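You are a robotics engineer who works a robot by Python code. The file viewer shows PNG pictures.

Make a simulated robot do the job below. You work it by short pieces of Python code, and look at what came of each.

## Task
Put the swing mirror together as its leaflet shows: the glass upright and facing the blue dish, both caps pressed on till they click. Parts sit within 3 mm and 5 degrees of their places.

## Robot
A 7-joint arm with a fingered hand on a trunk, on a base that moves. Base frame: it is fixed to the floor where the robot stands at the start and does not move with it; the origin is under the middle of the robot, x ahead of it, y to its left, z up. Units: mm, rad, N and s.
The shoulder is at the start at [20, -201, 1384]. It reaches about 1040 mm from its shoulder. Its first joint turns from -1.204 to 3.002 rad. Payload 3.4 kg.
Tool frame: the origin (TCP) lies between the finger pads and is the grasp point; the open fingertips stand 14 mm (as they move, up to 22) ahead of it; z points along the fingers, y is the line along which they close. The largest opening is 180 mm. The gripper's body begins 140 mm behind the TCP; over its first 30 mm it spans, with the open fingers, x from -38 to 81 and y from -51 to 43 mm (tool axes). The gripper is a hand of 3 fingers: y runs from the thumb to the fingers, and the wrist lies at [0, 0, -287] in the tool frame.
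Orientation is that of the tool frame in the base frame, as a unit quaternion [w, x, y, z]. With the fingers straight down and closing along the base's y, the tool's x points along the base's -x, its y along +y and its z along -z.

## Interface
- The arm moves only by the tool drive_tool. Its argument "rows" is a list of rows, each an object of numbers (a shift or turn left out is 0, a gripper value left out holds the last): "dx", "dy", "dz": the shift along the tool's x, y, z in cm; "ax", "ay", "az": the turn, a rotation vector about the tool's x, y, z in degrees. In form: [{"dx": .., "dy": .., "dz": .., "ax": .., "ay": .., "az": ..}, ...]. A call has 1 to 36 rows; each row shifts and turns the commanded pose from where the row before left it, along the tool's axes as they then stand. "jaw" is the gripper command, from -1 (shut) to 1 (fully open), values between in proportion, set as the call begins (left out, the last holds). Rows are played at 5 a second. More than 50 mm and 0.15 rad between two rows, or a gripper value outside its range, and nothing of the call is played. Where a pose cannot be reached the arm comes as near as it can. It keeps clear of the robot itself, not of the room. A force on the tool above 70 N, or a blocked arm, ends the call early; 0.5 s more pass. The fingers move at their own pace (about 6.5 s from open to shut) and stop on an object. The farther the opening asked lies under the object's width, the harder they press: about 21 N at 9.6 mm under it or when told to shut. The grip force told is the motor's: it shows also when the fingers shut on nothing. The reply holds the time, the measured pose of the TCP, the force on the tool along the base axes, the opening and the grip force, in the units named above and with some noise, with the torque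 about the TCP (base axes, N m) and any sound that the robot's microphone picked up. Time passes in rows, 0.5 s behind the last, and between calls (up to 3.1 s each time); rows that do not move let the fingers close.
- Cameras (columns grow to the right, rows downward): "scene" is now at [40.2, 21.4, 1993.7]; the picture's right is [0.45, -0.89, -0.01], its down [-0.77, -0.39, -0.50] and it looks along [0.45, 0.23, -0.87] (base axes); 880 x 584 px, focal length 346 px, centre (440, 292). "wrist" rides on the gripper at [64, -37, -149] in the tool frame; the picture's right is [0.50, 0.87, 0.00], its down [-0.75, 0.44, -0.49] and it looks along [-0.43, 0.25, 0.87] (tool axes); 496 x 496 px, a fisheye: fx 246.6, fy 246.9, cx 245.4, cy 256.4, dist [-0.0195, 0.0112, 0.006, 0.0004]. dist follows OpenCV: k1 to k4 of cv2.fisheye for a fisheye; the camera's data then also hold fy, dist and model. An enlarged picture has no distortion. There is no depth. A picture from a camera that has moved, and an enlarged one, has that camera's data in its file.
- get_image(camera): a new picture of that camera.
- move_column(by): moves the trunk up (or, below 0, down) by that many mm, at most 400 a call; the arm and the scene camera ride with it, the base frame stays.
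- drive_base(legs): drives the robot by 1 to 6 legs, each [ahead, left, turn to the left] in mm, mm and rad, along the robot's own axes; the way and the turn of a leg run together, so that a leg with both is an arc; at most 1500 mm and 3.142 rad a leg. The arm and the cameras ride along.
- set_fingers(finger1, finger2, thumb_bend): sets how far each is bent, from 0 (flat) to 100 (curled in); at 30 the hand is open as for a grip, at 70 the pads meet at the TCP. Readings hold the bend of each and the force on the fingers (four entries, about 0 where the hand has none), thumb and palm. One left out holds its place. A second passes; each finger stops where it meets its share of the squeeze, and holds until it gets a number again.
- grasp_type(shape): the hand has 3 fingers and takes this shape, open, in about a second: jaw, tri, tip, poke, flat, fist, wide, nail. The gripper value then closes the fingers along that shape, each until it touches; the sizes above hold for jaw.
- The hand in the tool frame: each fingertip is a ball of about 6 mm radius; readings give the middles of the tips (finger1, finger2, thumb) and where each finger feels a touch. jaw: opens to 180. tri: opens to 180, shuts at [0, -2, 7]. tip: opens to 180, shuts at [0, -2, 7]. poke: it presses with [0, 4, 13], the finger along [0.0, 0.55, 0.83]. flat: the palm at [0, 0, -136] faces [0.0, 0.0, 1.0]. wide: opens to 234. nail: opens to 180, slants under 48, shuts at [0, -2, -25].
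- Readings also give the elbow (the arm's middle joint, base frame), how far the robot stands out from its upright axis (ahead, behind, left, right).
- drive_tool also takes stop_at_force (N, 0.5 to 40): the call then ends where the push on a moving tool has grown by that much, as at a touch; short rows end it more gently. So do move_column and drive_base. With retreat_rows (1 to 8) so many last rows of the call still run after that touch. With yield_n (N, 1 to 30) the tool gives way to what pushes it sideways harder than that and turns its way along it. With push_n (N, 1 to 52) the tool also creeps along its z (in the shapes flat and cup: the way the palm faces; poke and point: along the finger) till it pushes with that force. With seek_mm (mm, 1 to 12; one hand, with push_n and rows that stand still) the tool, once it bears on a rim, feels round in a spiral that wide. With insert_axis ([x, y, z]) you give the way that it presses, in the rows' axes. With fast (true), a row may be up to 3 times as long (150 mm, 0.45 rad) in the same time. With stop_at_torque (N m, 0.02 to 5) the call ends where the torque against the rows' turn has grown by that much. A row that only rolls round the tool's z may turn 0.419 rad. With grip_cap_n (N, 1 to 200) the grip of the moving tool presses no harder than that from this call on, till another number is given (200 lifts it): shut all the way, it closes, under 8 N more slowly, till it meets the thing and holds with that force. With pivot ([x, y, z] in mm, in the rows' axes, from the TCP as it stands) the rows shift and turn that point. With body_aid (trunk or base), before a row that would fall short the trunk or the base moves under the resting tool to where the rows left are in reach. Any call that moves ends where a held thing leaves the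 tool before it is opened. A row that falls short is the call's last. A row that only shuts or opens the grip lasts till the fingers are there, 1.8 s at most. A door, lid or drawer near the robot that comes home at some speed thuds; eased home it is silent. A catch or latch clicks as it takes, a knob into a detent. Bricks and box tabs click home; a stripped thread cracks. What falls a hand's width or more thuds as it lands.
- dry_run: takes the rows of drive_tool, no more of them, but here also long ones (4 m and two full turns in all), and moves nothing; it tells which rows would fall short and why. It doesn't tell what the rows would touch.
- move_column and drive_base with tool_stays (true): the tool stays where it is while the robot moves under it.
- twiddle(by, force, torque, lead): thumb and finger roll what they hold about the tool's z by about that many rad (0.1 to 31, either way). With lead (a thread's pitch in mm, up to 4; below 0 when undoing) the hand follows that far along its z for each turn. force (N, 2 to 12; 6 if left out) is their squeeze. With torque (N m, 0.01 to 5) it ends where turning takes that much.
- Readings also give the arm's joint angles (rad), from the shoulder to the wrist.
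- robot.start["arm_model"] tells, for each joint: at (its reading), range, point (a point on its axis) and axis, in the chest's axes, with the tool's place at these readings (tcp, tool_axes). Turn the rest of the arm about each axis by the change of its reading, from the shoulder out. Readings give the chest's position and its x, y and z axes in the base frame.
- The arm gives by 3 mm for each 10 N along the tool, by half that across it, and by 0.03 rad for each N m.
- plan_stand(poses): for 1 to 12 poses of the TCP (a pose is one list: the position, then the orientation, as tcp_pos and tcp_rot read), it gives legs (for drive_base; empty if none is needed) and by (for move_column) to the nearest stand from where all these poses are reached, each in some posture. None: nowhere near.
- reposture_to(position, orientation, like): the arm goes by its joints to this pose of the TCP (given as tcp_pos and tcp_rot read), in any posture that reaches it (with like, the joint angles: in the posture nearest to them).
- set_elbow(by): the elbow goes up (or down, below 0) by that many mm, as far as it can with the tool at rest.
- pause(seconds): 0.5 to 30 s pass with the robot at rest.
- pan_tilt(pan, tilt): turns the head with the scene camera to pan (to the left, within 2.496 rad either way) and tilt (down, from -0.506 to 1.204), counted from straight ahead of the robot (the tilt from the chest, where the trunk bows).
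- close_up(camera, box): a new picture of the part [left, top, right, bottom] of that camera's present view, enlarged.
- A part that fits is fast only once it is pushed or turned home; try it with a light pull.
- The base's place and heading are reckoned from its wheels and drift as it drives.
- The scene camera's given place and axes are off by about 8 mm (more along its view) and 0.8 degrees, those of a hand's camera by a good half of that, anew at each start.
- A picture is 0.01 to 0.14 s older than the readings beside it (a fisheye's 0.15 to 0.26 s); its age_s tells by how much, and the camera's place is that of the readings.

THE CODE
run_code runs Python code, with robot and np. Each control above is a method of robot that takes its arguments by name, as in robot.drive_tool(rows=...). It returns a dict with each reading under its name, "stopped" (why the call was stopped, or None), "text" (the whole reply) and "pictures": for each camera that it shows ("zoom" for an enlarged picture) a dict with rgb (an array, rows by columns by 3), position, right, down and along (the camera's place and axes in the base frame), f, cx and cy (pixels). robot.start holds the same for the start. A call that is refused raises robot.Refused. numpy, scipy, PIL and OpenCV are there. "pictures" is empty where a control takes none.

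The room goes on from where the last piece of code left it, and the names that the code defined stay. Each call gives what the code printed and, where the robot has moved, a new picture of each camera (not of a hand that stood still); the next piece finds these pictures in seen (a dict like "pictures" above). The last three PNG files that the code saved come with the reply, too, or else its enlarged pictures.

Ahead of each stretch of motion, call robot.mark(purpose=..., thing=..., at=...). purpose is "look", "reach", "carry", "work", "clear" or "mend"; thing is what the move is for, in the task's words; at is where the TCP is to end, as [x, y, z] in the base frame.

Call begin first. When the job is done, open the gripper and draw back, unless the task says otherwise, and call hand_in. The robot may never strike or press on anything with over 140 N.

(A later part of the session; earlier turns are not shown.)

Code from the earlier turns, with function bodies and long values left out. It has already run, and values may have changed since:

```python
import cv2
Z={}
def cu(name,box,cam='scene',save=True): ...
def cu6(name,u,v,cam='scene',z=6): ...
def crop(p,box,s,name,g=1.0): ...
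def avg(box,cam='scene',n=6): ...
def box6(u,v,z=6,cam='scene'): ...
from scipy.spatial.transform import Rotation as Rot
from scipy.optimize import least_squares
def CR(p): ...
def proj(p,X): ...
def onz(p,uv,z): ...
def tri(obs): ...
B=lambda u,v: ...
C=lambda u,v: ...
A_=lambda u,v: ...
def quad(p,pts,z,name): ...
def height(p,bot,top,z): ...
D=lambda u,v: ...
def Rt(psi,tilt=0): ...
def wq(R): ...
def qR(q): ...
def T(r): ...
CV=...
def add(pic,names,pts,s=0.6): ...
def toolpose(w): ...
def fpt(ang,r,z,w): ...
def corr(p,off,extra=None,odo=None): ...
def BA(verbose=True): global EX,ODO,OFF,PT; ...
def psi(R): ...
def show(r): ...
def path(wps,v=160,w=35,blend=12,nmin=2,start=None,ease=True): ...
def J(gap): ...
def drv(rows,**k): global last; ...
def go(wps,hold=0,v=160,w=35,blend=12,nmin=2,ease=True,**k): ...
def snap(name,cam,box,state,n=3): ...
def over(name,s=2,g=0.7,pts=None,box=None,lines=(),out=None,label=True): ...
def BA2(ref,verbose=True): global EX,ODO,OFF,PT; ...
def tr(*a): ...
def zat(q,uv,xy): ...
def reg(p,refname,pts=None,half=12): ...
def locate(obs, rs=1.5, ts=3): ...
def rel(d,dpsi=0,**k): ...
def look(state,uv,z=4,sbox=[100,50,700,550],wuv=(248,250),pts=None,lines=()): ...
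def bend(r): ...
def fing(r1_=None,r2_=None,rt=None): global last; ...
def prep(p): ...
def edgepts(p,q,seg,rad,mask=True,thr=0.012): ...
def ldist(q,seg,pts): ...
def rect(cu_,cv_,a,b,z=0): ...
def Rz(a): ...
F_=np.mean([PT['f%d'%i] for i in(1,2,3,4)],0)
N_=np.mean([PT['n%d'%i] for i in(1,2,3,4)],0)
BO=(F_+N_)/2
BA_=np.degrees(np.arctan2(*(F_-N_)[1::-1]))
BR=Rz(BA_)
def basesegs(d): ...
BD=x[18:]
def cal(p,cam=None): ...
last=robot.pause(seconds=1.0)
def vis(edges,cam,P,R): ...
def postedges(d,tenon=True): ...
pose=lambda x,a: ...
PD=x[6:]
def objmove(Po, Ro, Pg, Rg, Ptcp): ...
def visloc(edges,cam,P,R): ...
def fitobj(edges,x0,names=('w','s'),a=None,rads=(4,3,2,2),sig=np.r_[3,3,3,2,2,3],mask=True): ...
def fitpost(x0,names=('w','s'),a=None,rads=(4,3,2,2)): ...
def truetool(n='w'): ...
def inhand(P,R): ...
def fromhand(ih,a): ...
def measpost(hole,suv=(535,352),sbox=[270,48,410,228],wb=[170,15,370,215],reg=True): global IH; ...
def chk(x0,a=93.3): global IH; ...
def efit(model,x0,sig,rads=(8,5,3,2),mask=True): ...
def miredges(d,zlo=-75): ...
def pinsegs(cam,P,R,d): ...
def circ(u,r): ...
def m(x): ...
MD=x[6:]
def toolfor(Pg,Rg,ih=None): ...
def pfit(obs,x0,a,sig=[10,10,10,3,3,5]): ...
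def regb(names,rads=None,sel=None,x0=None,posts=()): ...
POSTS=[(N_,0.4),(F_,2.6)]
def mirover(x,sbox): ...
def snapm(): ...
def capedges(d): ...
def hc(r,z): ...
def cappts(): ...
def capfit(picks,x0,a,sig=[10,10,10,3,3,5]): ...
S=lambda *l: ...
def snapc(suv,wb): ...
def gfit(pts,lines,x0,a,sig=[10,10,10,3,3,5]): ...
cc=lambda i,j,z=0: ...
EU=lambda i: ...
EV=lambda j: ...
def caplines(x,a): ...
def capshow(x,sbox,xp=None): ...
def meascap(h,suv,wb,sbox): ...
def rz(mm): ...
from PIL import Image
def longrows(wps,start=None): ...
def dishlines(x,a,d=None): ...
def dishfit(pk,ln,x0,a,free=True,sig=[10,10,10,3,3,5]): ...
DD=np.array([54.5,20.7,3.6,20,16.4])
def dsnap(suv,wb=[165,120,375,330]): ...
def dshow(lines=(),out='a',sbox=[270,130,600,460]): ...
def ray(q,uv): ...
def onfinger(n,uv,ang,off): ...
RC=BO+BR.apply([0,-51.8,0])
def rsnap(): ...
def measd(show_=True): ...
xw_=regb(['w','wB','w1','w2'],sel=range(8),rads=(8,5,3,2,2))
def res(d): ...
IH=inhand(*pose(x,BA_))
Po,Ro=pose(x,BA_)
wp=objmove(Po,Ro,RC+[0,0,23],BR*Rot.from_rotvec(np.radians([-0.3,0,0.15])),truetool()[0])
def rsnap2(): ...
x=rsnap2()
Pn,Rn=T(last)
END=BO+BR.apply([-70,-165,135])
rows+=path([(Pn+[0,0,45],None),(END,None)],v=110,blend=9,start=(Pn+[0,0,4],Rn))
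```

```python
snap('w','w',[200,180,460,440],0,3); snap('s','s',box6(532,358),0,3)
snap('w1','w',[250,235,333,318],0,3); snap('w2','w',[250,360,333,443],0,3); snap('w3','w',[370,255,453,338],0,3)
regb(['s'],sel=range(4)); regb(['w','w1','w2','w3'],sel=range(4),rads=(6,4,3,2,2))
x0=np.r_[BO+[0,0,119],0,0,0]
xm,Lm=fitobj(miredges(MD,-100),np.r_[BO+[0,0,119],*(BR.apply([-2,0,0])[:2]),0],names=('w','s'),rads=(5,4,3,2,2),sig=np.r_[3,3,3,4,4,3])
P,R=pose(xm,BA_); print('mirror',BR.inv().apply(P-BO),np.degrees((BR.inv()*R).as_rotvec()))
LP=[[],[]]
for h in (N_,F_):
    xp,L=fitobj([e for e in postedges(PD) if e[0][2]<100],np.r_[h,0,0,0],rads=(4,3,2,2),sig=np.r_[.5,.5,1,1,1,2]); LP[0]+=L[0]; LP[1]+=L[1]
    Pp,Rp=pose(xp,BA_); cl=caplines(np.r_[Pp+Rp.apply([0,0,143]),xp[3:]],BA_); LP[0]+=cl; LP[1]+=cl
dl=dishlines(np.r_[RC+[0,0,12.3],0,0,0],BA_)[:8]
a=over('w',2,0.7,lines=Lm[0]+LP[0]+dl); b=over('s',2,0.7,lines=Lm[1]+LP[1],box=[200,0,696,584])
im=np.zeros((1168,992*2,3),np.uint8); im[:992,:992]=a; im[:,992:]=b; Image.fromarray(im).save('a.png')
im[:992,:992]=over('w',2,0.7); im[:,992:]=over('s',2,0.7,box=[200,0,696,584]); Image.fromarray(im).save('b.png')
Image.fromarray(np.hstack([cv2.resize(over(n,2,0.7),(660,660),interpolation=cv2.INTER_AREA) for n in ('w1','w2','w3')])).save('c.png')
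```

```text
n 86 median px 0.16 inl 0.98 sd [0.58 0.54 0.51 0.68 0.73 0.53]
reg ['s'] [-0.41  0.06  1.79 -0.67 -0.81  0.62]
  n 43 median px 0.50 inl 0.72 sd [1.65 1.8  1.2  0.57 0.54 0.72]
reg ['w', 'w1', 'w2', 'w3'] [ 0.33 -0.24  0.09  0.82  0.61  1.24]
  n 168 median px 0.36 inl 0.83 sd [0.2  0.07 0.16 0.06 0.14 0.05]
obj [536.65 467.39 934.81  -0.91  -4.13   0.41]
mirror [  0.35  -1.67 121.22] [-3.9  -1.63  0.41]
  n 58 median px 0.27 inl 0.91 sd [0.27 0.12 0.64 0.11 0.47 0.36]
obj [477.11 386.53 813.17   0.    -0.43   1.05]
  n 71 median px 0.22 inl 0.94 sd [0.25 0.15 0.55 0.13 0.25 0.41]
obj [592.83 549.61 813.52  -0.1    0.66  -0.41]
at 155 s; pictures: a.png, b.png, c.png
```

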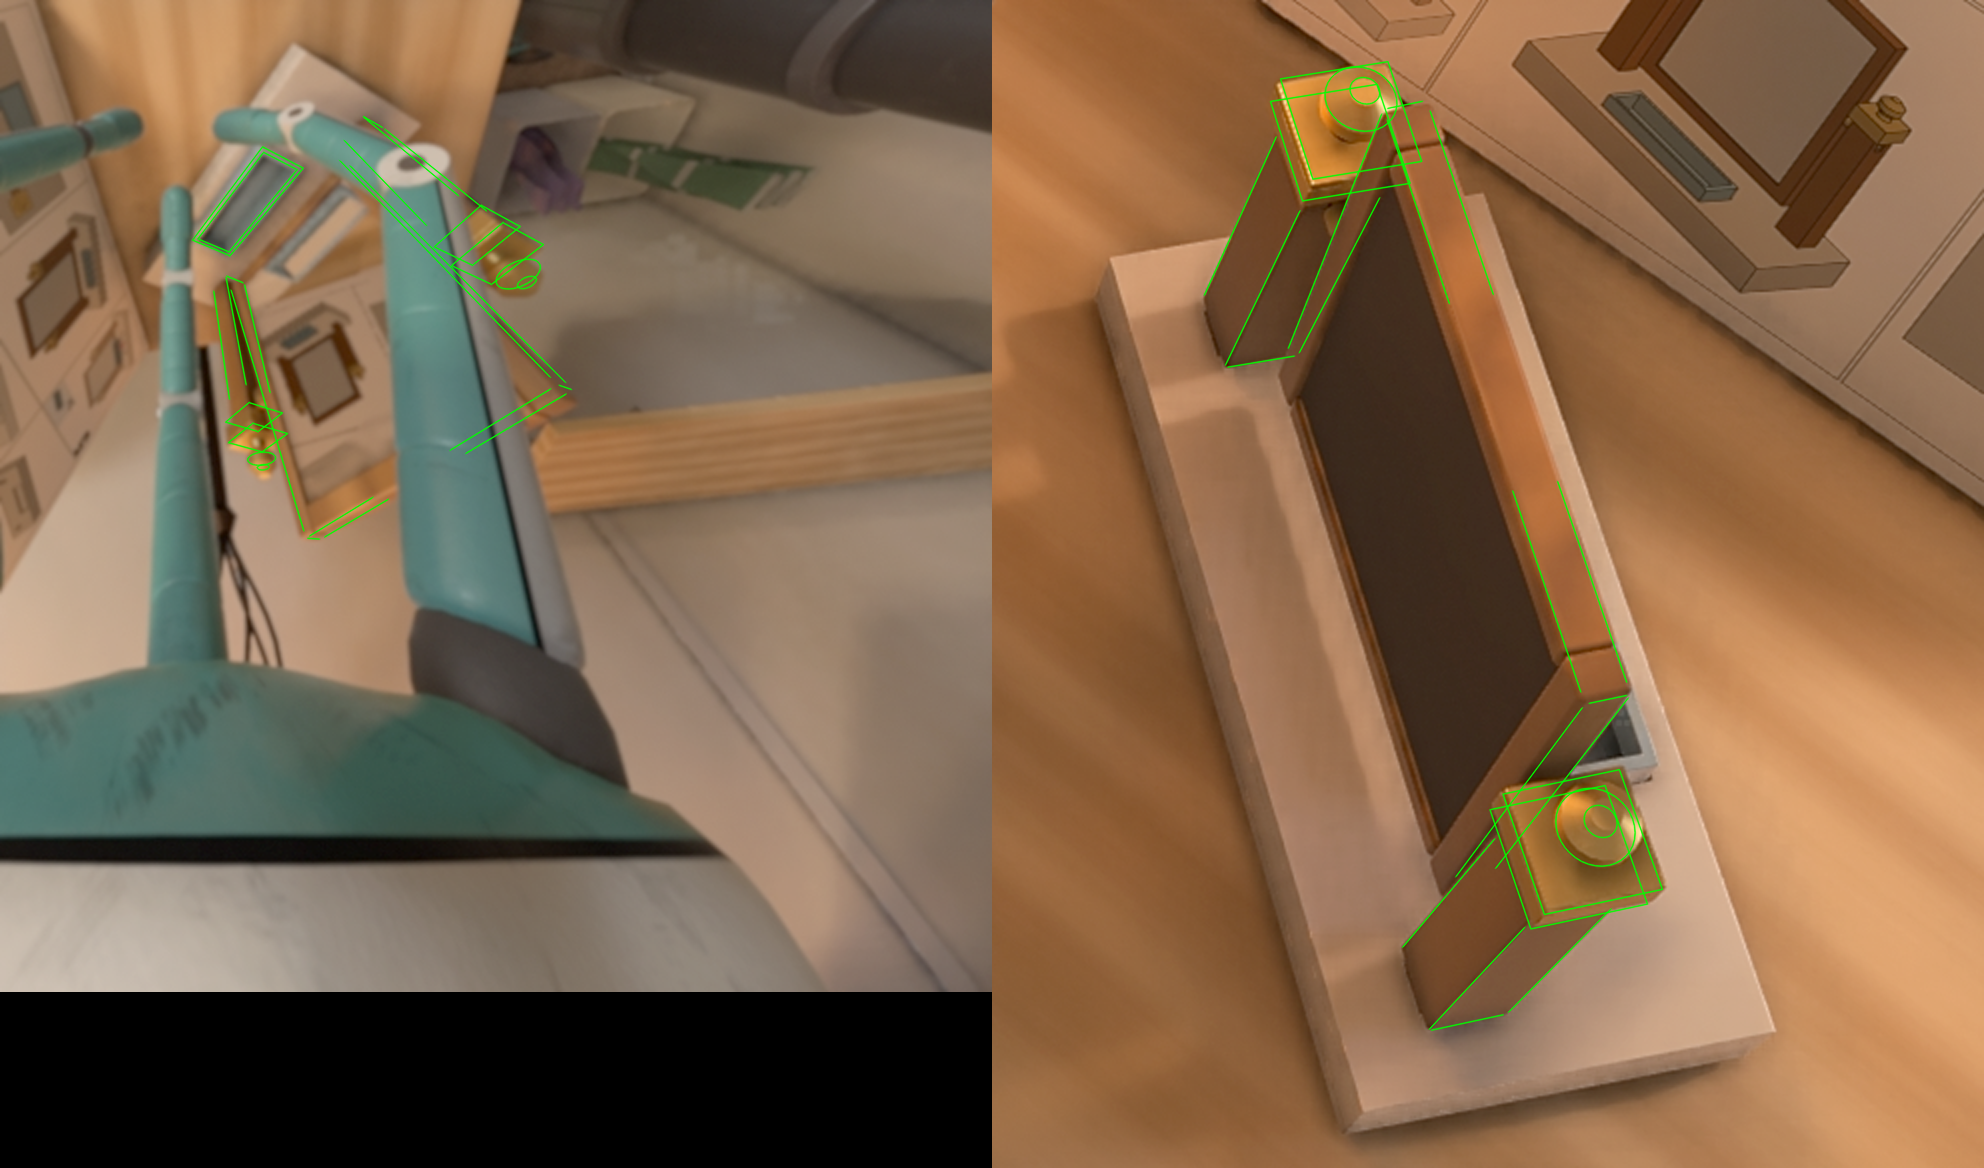

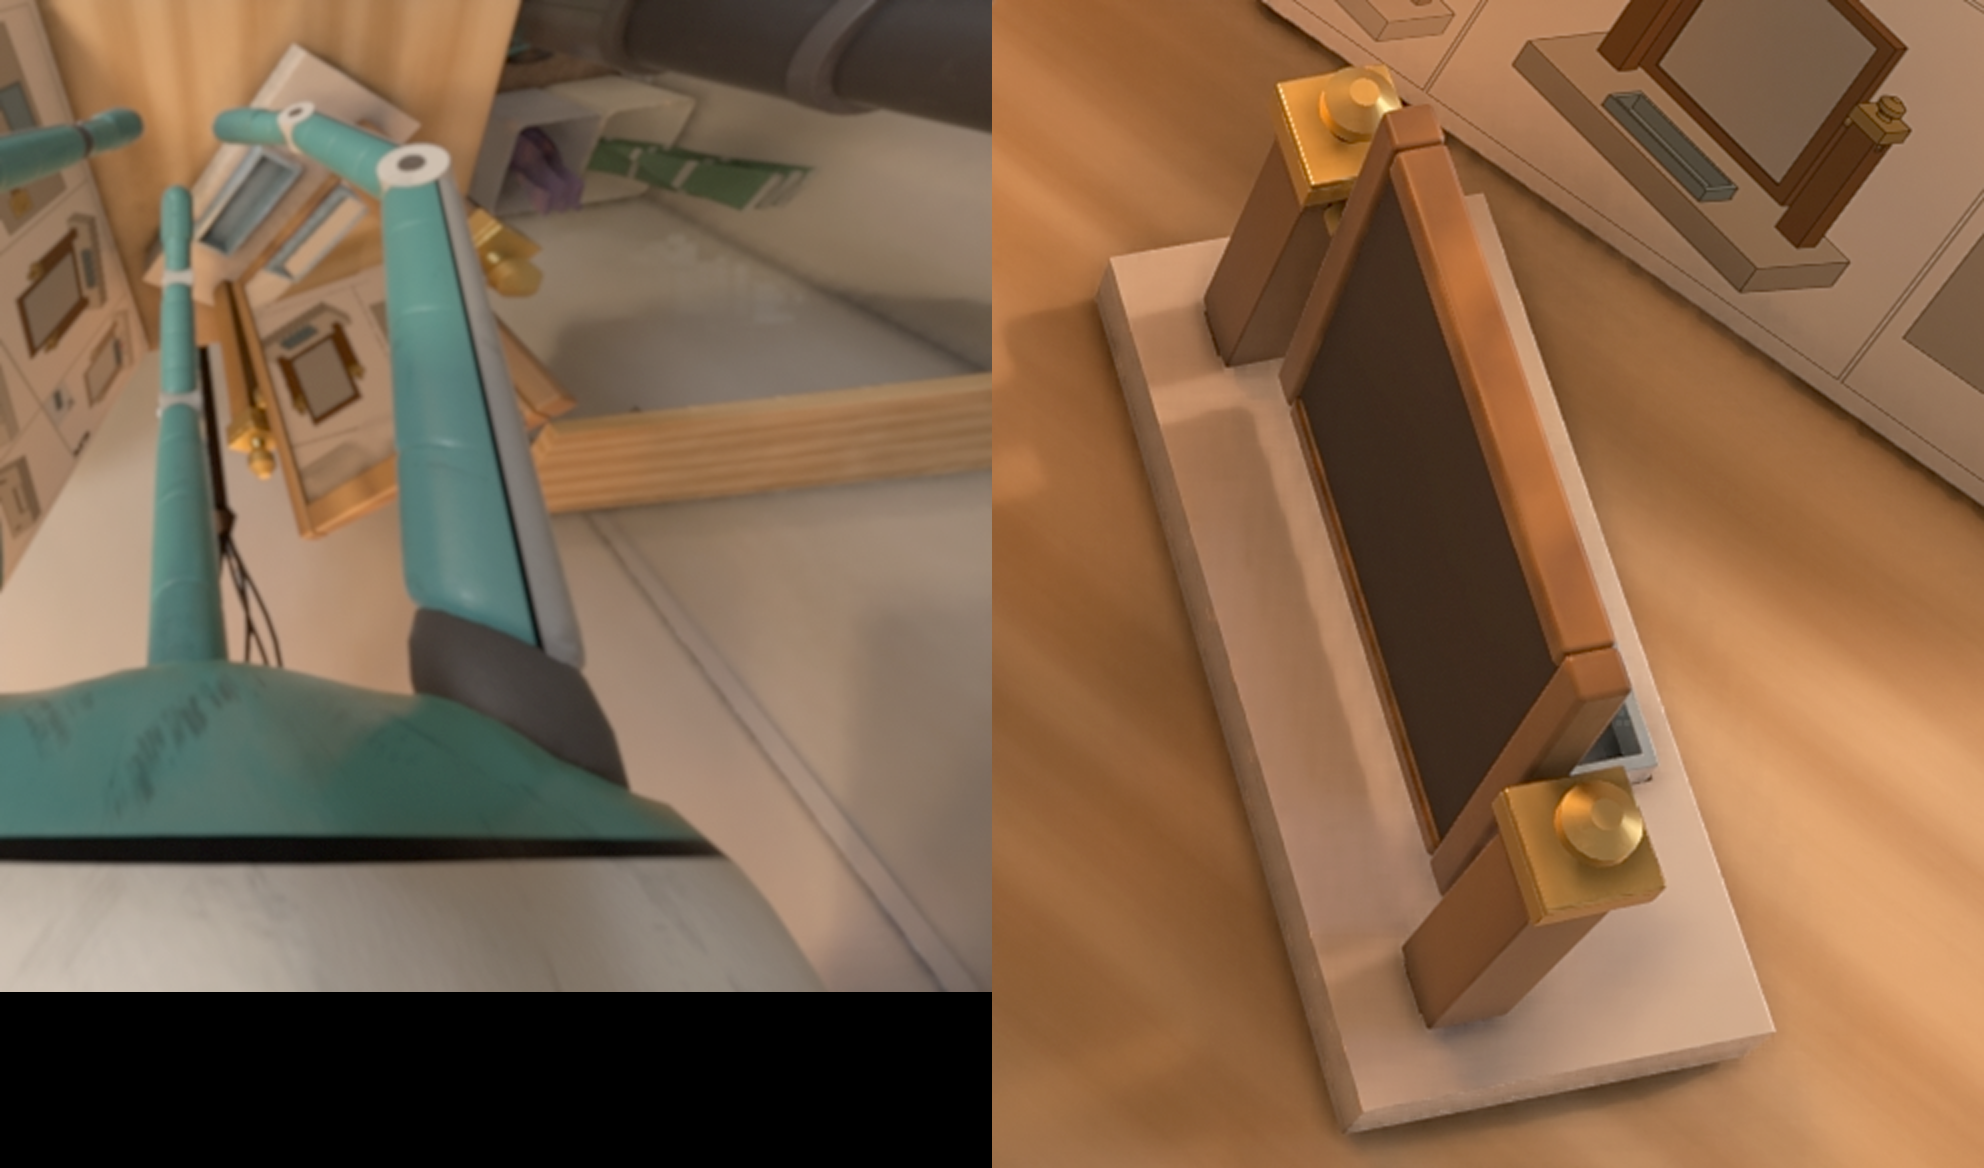

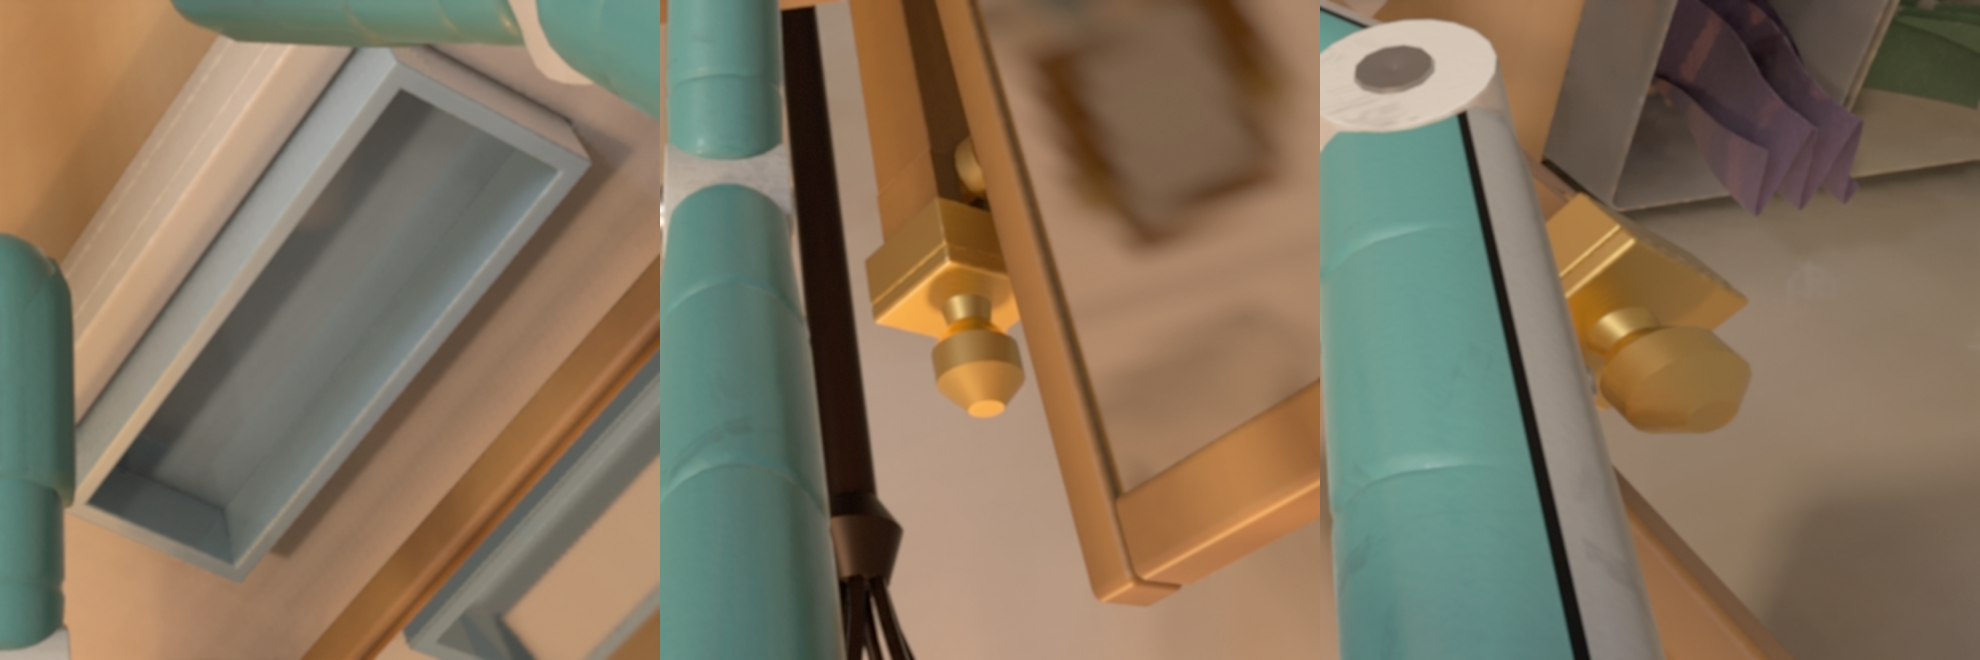

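```python
over('s',2,0.7,box=[200,0,696,584])
pm=[((1,1,1),(1383,112)),((1,-1,1),(1431,103)),((-1,1,1),(1585,703)),((-1,-1,1),(1631,693)),((1,1,0),(1280,374)),((-1,1,0),(1443,893))]
def res(z):
    P=BO+BR.apply([z[0],z[1],119+z[5]]); R=BR*Rot.from_rotvec(np.radians([z[2],0,z[3]]))
    return np.r_[np.concatenate([proj(cal(Z['s']),P+R.apply([i*79.45,j*5.71,79.8 if k else z[4]]))[0]-CV['s'](u-992,v) for (i,j,k),(u,v) in pm]),z[5]/1]
s=least_squares(res,[0,0,0,0,-90,0]); print('u,v,tilt,yaw,bottom,dz',s.x,s.fun)
snap('w4','w',[258,235,368,345],0,3); snap('w5','w',[215,170,395,350],0,3)
regb(['w5','w4'],sel=range(4),rads=(6,4,3,2,2))
Image.fromarray(np.hstack([over('w4',2,0.7),over('w5',2,0.7,lines=basesegs(BD)[:4]+dl)])).save('a.png')
```

```text
u,v,tilt,yaw,bottom,dz [  -1.22   -0.54   -2.39   -0.15 -101.43   -0.04] [ 1.44  0.22 -1.22  0.75 -0.15 -1.02 -0.21 -0.5  -0.3  -1.35  0.46  1.97 -0.04]
  n 62 median px 0.23 inl 0.94 sd [1.61 1.65 1.03 0.57 0.41 0.54]
reg ['w5', 'w4'] [-3.24  2.51  0.06  0.7   2.17 -0.96]
at 155 s; pictures: a.png
```

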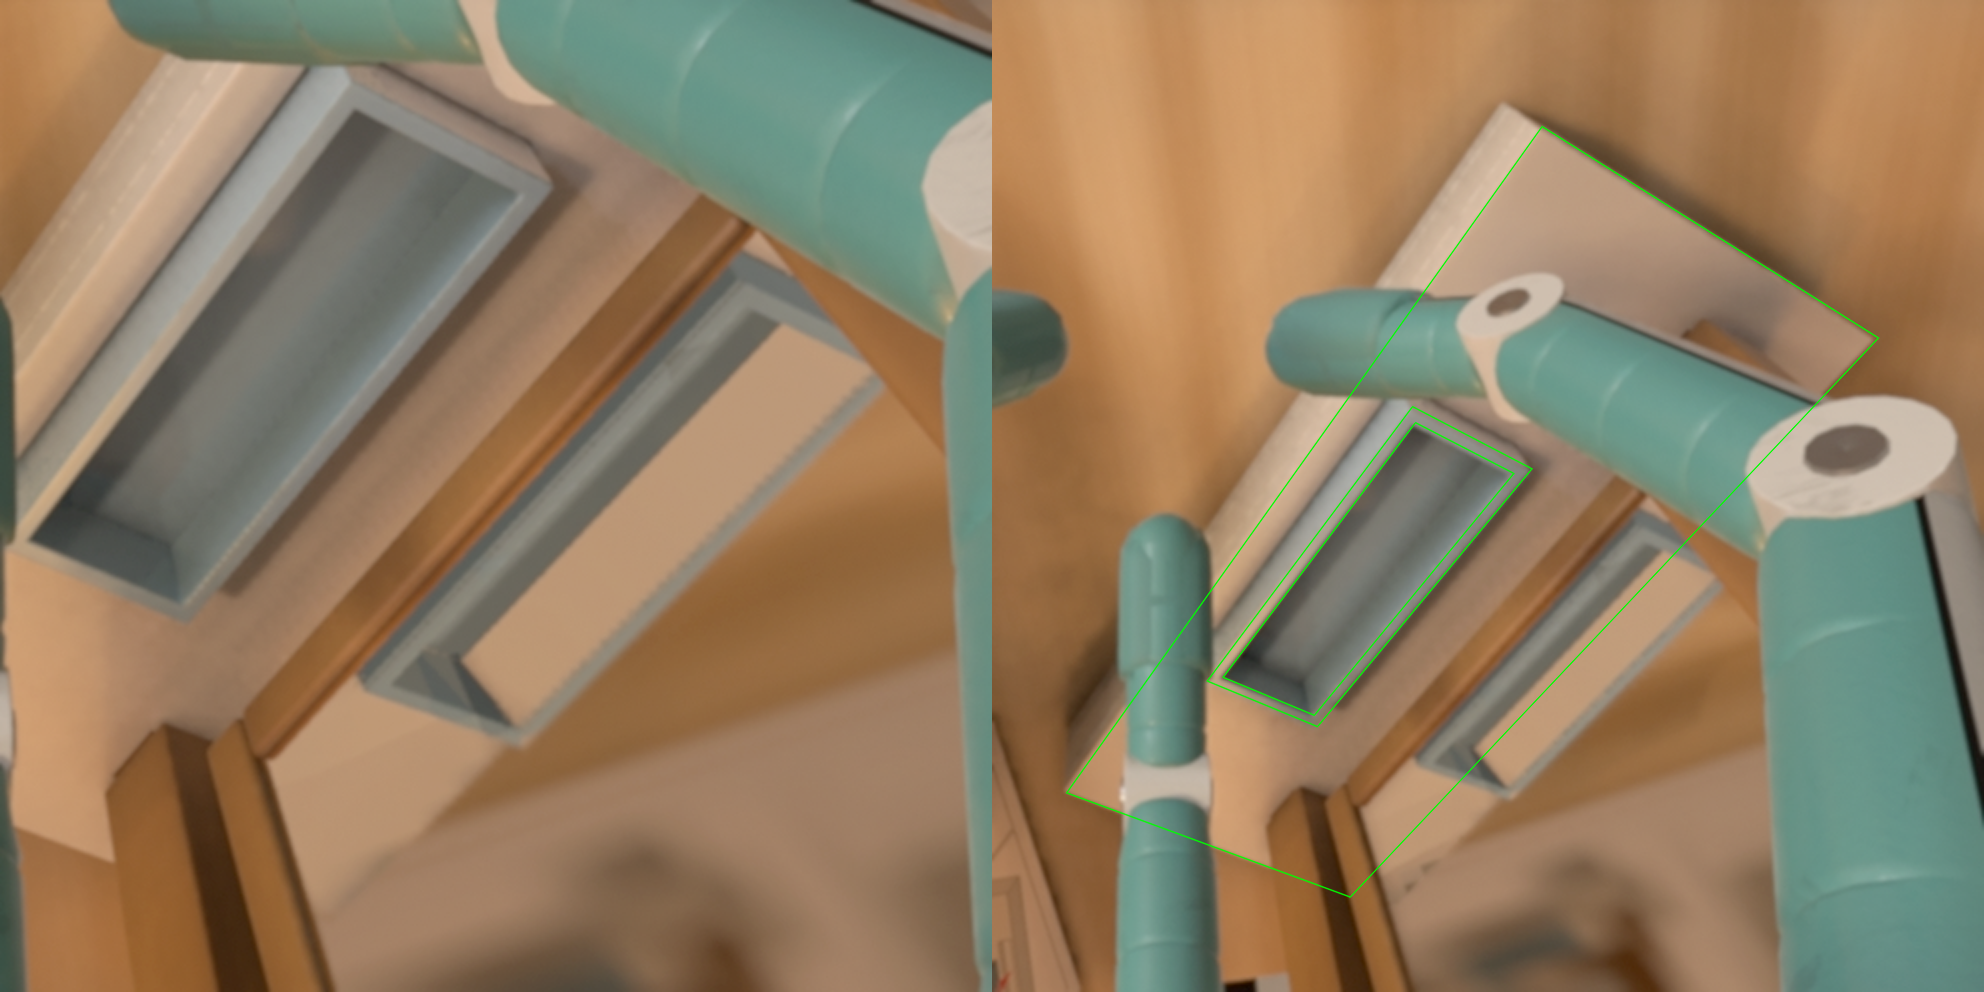

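```python
pk=[('w4',('o',1,1),(185,623)),('w4',('o',1,-1),(7,548)),('w4',('o',-1,1),(553,185)),('w4',('o',-1,-1),(352,80))]
xd=dishfit(pk+[('s',('o',-1,-1),(1659-992,765))],[],np.r_[RC+[0,0,12.3],0,0,0],BA_,free=False,sig=[5,5,5,1,1,3]); Pd,Rd=pose(xd,BA_)
print('dish',BR.inv().apply(Pd-RC),np.degrees((BR.inv()*Rd).as_rotvec()))
A,B=DD[:2]
def res(z):
    R=BR*Rot.from_rotvec(np.radians([z[1],0,z[2]])); n=R.apply([0,1,0]); O=BO+BR.apply([0,z[0],119])
    rf=lambda X:X-2*((X-O)@n)*n
    o=[proj(cal(Z['w4']),rf(Pd+Rd.apply([i*A,j*B,0])))[0]-CV['w4'](*uv) for (i,j),uv in [((1,1),(373,694)),((1,-1),(521,748)),((-1,1),(745,278))]]
    return np.concatenate(o)
s=least_squares(res,[-3,0,0]); print('glass v, tilt, yaw',s.x,s.fun)
over('w',2,0.7); over('w2',2,0.7)
xx=np.array([-1.8,0.2,1,0.5,0,1.5])
xx=regb(['w5','w4','w','w2'],sel=range(4),rads=(6,4,3,2,2),posts=POSTS,x0=xx)
pw=[('w4',(1,-1,0),(207,752)),('w2',(1,-1,1),((1097-660)*992/660,600*992/660)),('w',(-1,1,1),(578,405))]
def res(z):
    P=BO+BR.apply([z[0],z[1],119+z[5]]); R=BR*Rot.from_rotvec(np.radians([z[2],z[6],z[3]]))
    X=lambda i,j,k:P+R.apply([i*79.45,j*5.71,79.8 if k else z[4]])
    return np.r_[np.concatenate([proj(cal(Z['s']),X(*k))[0]-CV['s'](u-992,v) for k,(u,v) in pm]+[(proj(cal(Z[n]),X(*k))[0]-CV[n](*uv))*0.5 for n,k,uv in pw])]
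s=least_squares(res,[0,0,0,0,-90,0,0]); print('u,v,tilt,yaw,bottom,dz,roll',s.x,s.fun)
```

```text
fit [577.94 438.64 825.27  -0.09  -0.86  -0.3 ]
 res [ 1.98  0.14 -2.3  -0.45  0.23 -0.24  0.31 -0.14 -0.5  -1.08]
dish [ 0.68 -0.18 11.68] [-0.76 -0.42 -0.3 ]
glass v, tilt, yaw [-3.79 -3.05 -0.42] [-2.16 -1.24  2.23 -0.89 -0.09  1.8 ]
  n 255 median px 0.32 inl 0.84 sd [1.07 0.88 0.74 0.35 0.3  0.3 ]
reg ['w5', 'w4', 'w', 'w2'] [-2.27  1.33  4.77  0.86  2.43 -1.12]
u,v,tilt,yaw,bottom,dz,roll [  -1.02   -0.65   -2.67   -0.11 -105.11    1.04   -0.32] [ 1.56 -0.46 -1.06  0.   -0.09 -0.82 -0.12 -0.34 -0.21 -1.41  0.24  1.76 -0.09 -0.06  0.88 -0.3   0.2  -1.7 ]
at 155 s; pictures: none, as the robot has not moved
```

```python
uvz=lambda u,v,z:BO+BR.apply([u,v,z-813.6])
Rm=Rt(BA_+90)
wps=[(uvz(-28,-72,1046),Rm),(uvz(0,2,1048),None),(uvz(0,7.5,1034),None)]
rows=path(wps,v=130,blend=9)
print(len(rows),robot.dry_run(rows=rows+longrows([(uvz(0,8,1012),None),(uvz(0,-3,1012),None)],start=(uvz(0,7.5,1034),Rm)))['text'])
robot.mark(purpose='reach',thing='mirror',at=[float(v) for v in uvz(0,7.5,1013)])
r=drv(rows)
def msnap():
    snap('w','w',[130,110,370,350],0,2); snap('s','s',box6(532,358),0,3); regb(['s'],sel=range(4))
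    print('tcp uvz',BR.inv().apply(T(last)[0]-BO)+[0,0,813.6],BR.inv().apply(truetool()[0]-BO)+[0,0,813.6])
    L=[]
    for tl in (0,):
        P=BO+BR.apply([-1.1,-0.6,119.5]); R=BR*Rot.from_rotvec(np.radians([tl,0,-0.13]))
        L+=[P+R.apply(s) for s in rect(0,0,79.45,5.71,79.8)+rect(0,0,79.45,5.71,-104)]
    im=np.zeros((1168,992*2,3),np.uint8); im[:992,:992]=over('w',2,0.7,lines=L); im[:,992:]=over('s',2,0.7,box=[200,0,696,584],lines=L); Image.fromarray(im).save('a.png')
msnap()
```

```text
12 every row is in reach
fingertips at the last pose, as now bent (base frame): [[516.0, 457.0, 1007.0], [540.0, 491.0, 1007.0], [557.0, 454.0, 1007.0]]
t 158.3 pos [ 530.1  472.8 1036.5] psi 144.77 z-axis(mrad) [-1.78 -0.92] F [-0.3, 1.0, 0.0] M [-0.01, 0.01, -0.02] gap 36.6 grip 0.1 ff [0.1, 0.1, 0.0, 0.0, 0.1, 0.0] stopped None
  tips [[21.1, 12.1, 7.7], [-20.8, 11.8, 7.6], [-0.4, -24.0, 7.3]] q [1.377, 0.555, -1.497, 1.967, 1.403, -1.609, -0.819] elbow [476.7, 108.9, 1318.3] trunk [-489.0, 54.0]
   {"joints allow a turn about the tool's z of": [3.84, -2.094]}
  n 84 median px 0.02 inl 0.99 sd [0.58 0.55 0.51 0.68 0.73 0.52]
reg ['s'] [-0.4   0.1   1.63 -0.65 -0.68  0.62]
tcp uvz [   0.99    6.8  1036.51] [   0.74    8.06 1036.64]
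at 158 s; pictures: scene, wrist, a.png
```

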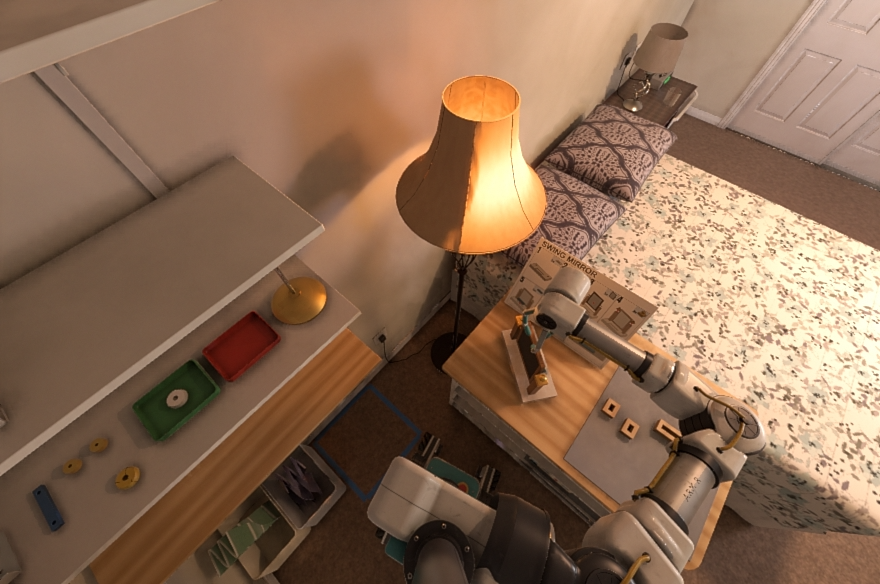

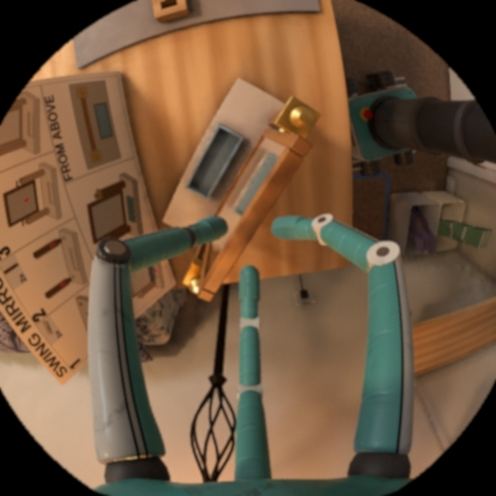

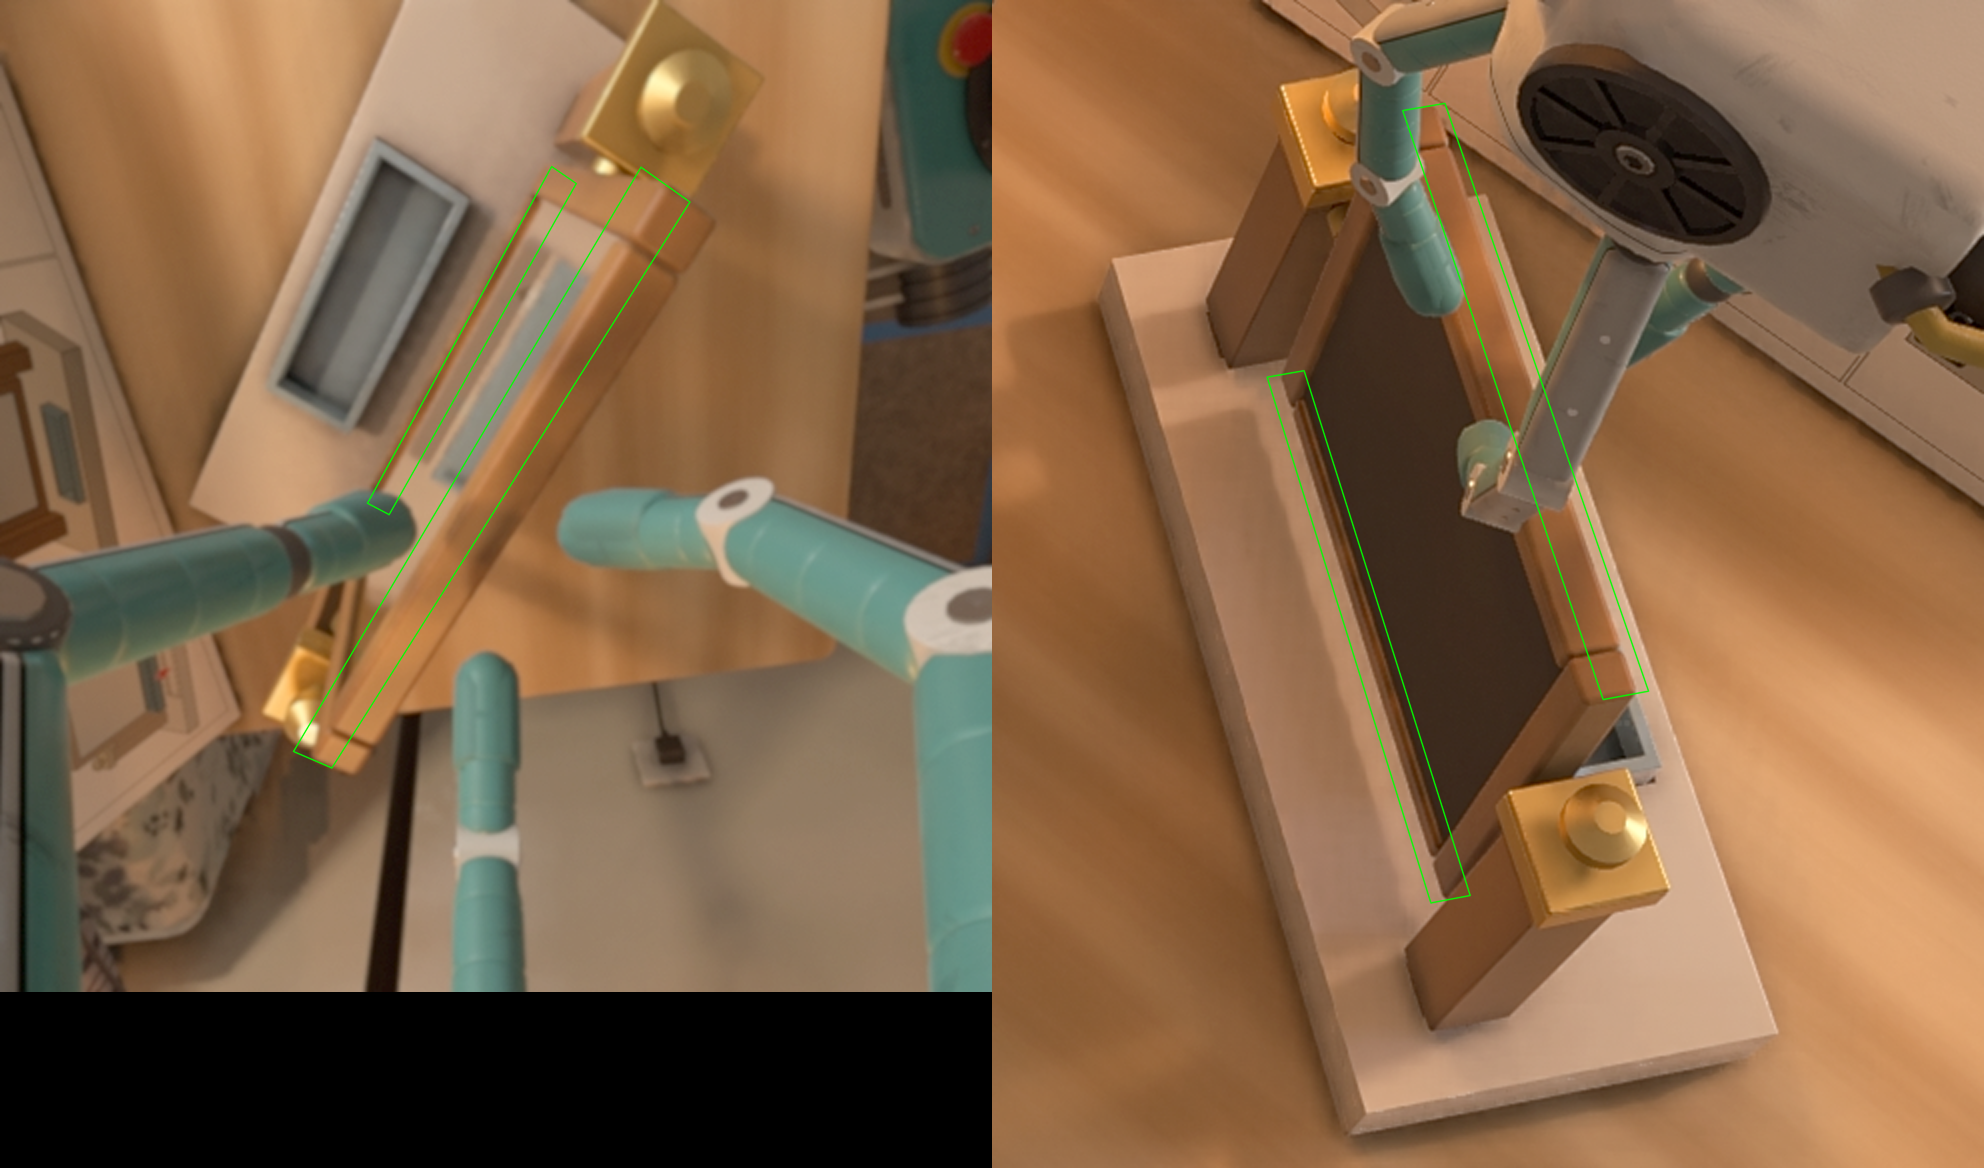

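```python
Pn,Rn=T(last)
p1=Pn+[0,0,-23]; p2=p1+BR.apply([0,-8.5,0])
robot.mark(purpose='work',thing='mirror',at=[float(v) for v in p2])
rows=path([(p1,None)],v=40)+path([(p2,None)],v=10,ease=False,start=(p1,Rn))
r=drv(rows)
msnap()
```

```text
t 160.6 pos [ 535.4  468.9 1012.4] psi 144.67 z-axis(mrad) [-2.7   0.86] F [0.2, 0.1, 0.8] M [-0.03, 0.02, 0.0] gap 36.6 grip 0.1 ff [0.0, 0.0, 0.1, 0.1, 0.0, 0.0] stopped None
  tips [[21.1, 12.1, 7.7], [-20.8, 11.8, 7.6], [-0.4, -24.0, 7.3]] q [1.344, 0.564, -1.517, 1.95, 1.365, -1.58, -0.841] elbow [474.9, 106.6, 1305.3] trunk [-489.0, 54.0]
   {"joints allow a turn about the tool's z of": [4.014, -2.094]}
  n 86 median px 0.02 inl 0.98 sd [0.58 0.55 0.52 0.68 0.73 0.53]
reg ['s'] [-0.4   0.14  1.8  -0.59 -0.7   0.59]
tcp uvz [   0.86    0.22 1012.41] [   0.06    0.18 1014.51]
at 161 s; pictures: scene, wrist, a.png
```

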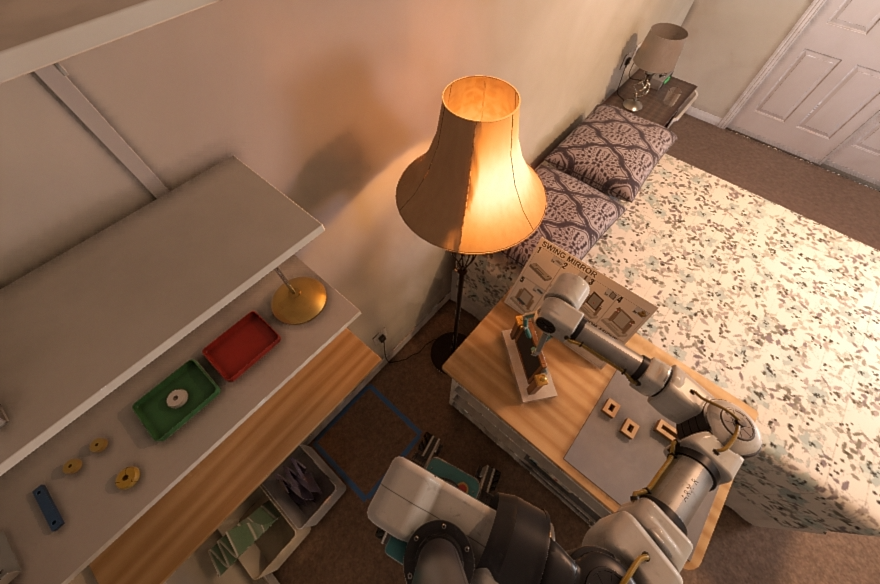

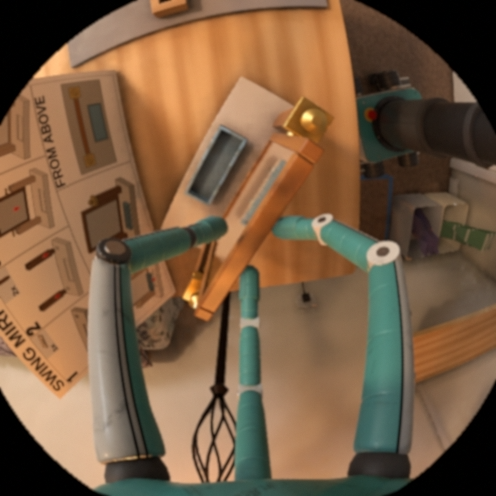

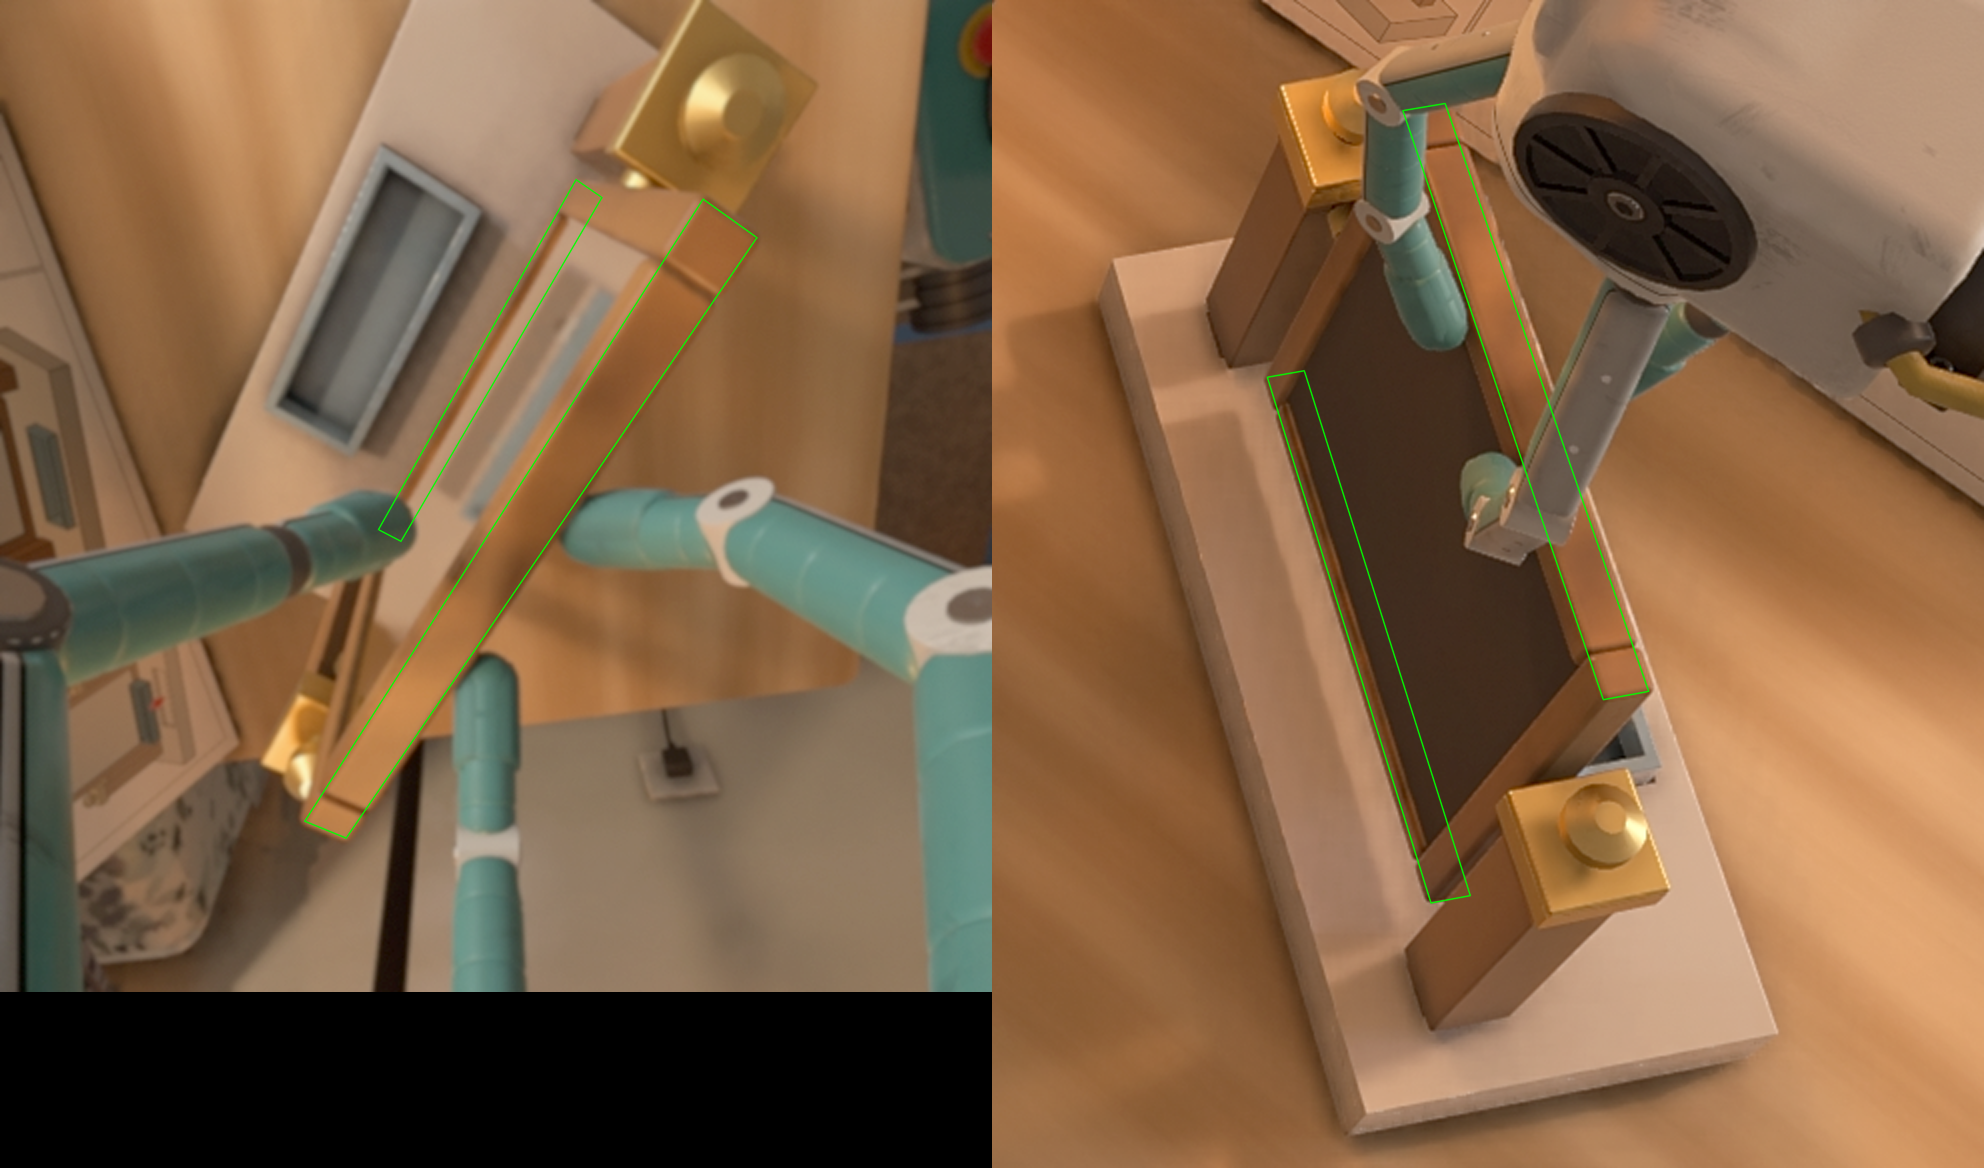

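```python
Pn,Rn=T(last)
END=uvz(-70,-165,1060)
robot.mark(purpose='clear',thing='mirror',at=[float(v) for v in END])
p1=Pn+BR.apply([0,5,1])
rows=path([(p1,None)],v=12,ease=False)+path([(p1+[0,0,28],None)],v=50,start=(p1,Rn))
r=drv(rows)
msnap()
```

```text
t 162.5 pos [ 532.8  471.9 1041.2] psi 144.62 z-axis(mrad) [-1.83  3.55] F [0.2, -0.1, -0.3] M [0.03, 0.02, 0.02] gap 36.6 grip 0.1 ff [0.1, 0.0, 0.0, 0.0, 0.0, 0.1] stopped None
  tips [[21.1, 12.1, 7.7], [-20.8, 11.8, 7.6], [-0.4, -24.0, 7.3]] q [1.393, 0.562, -1.501, 1.969, 1.417, -1.607, -0.82] elbow [477.0, 110.4, 1323.7] trunk [-489.0, 54.0]
   {"joints allow a turn about the tool's z of": [3.84, -2.094]}
  n 86 median px 0.06 inl 0.98 sd [0.58 0.55 0.52 0.68 0.73 0.53]
reg ['s'] [-0.47  0.1   1.75 -0.53 -0.73  0.54]
tcp uvz [   1.81    4.08 1041.21] [   0.18    3.73 1041.27]
at 162 s; pictures: scene, wrist, a.png
```

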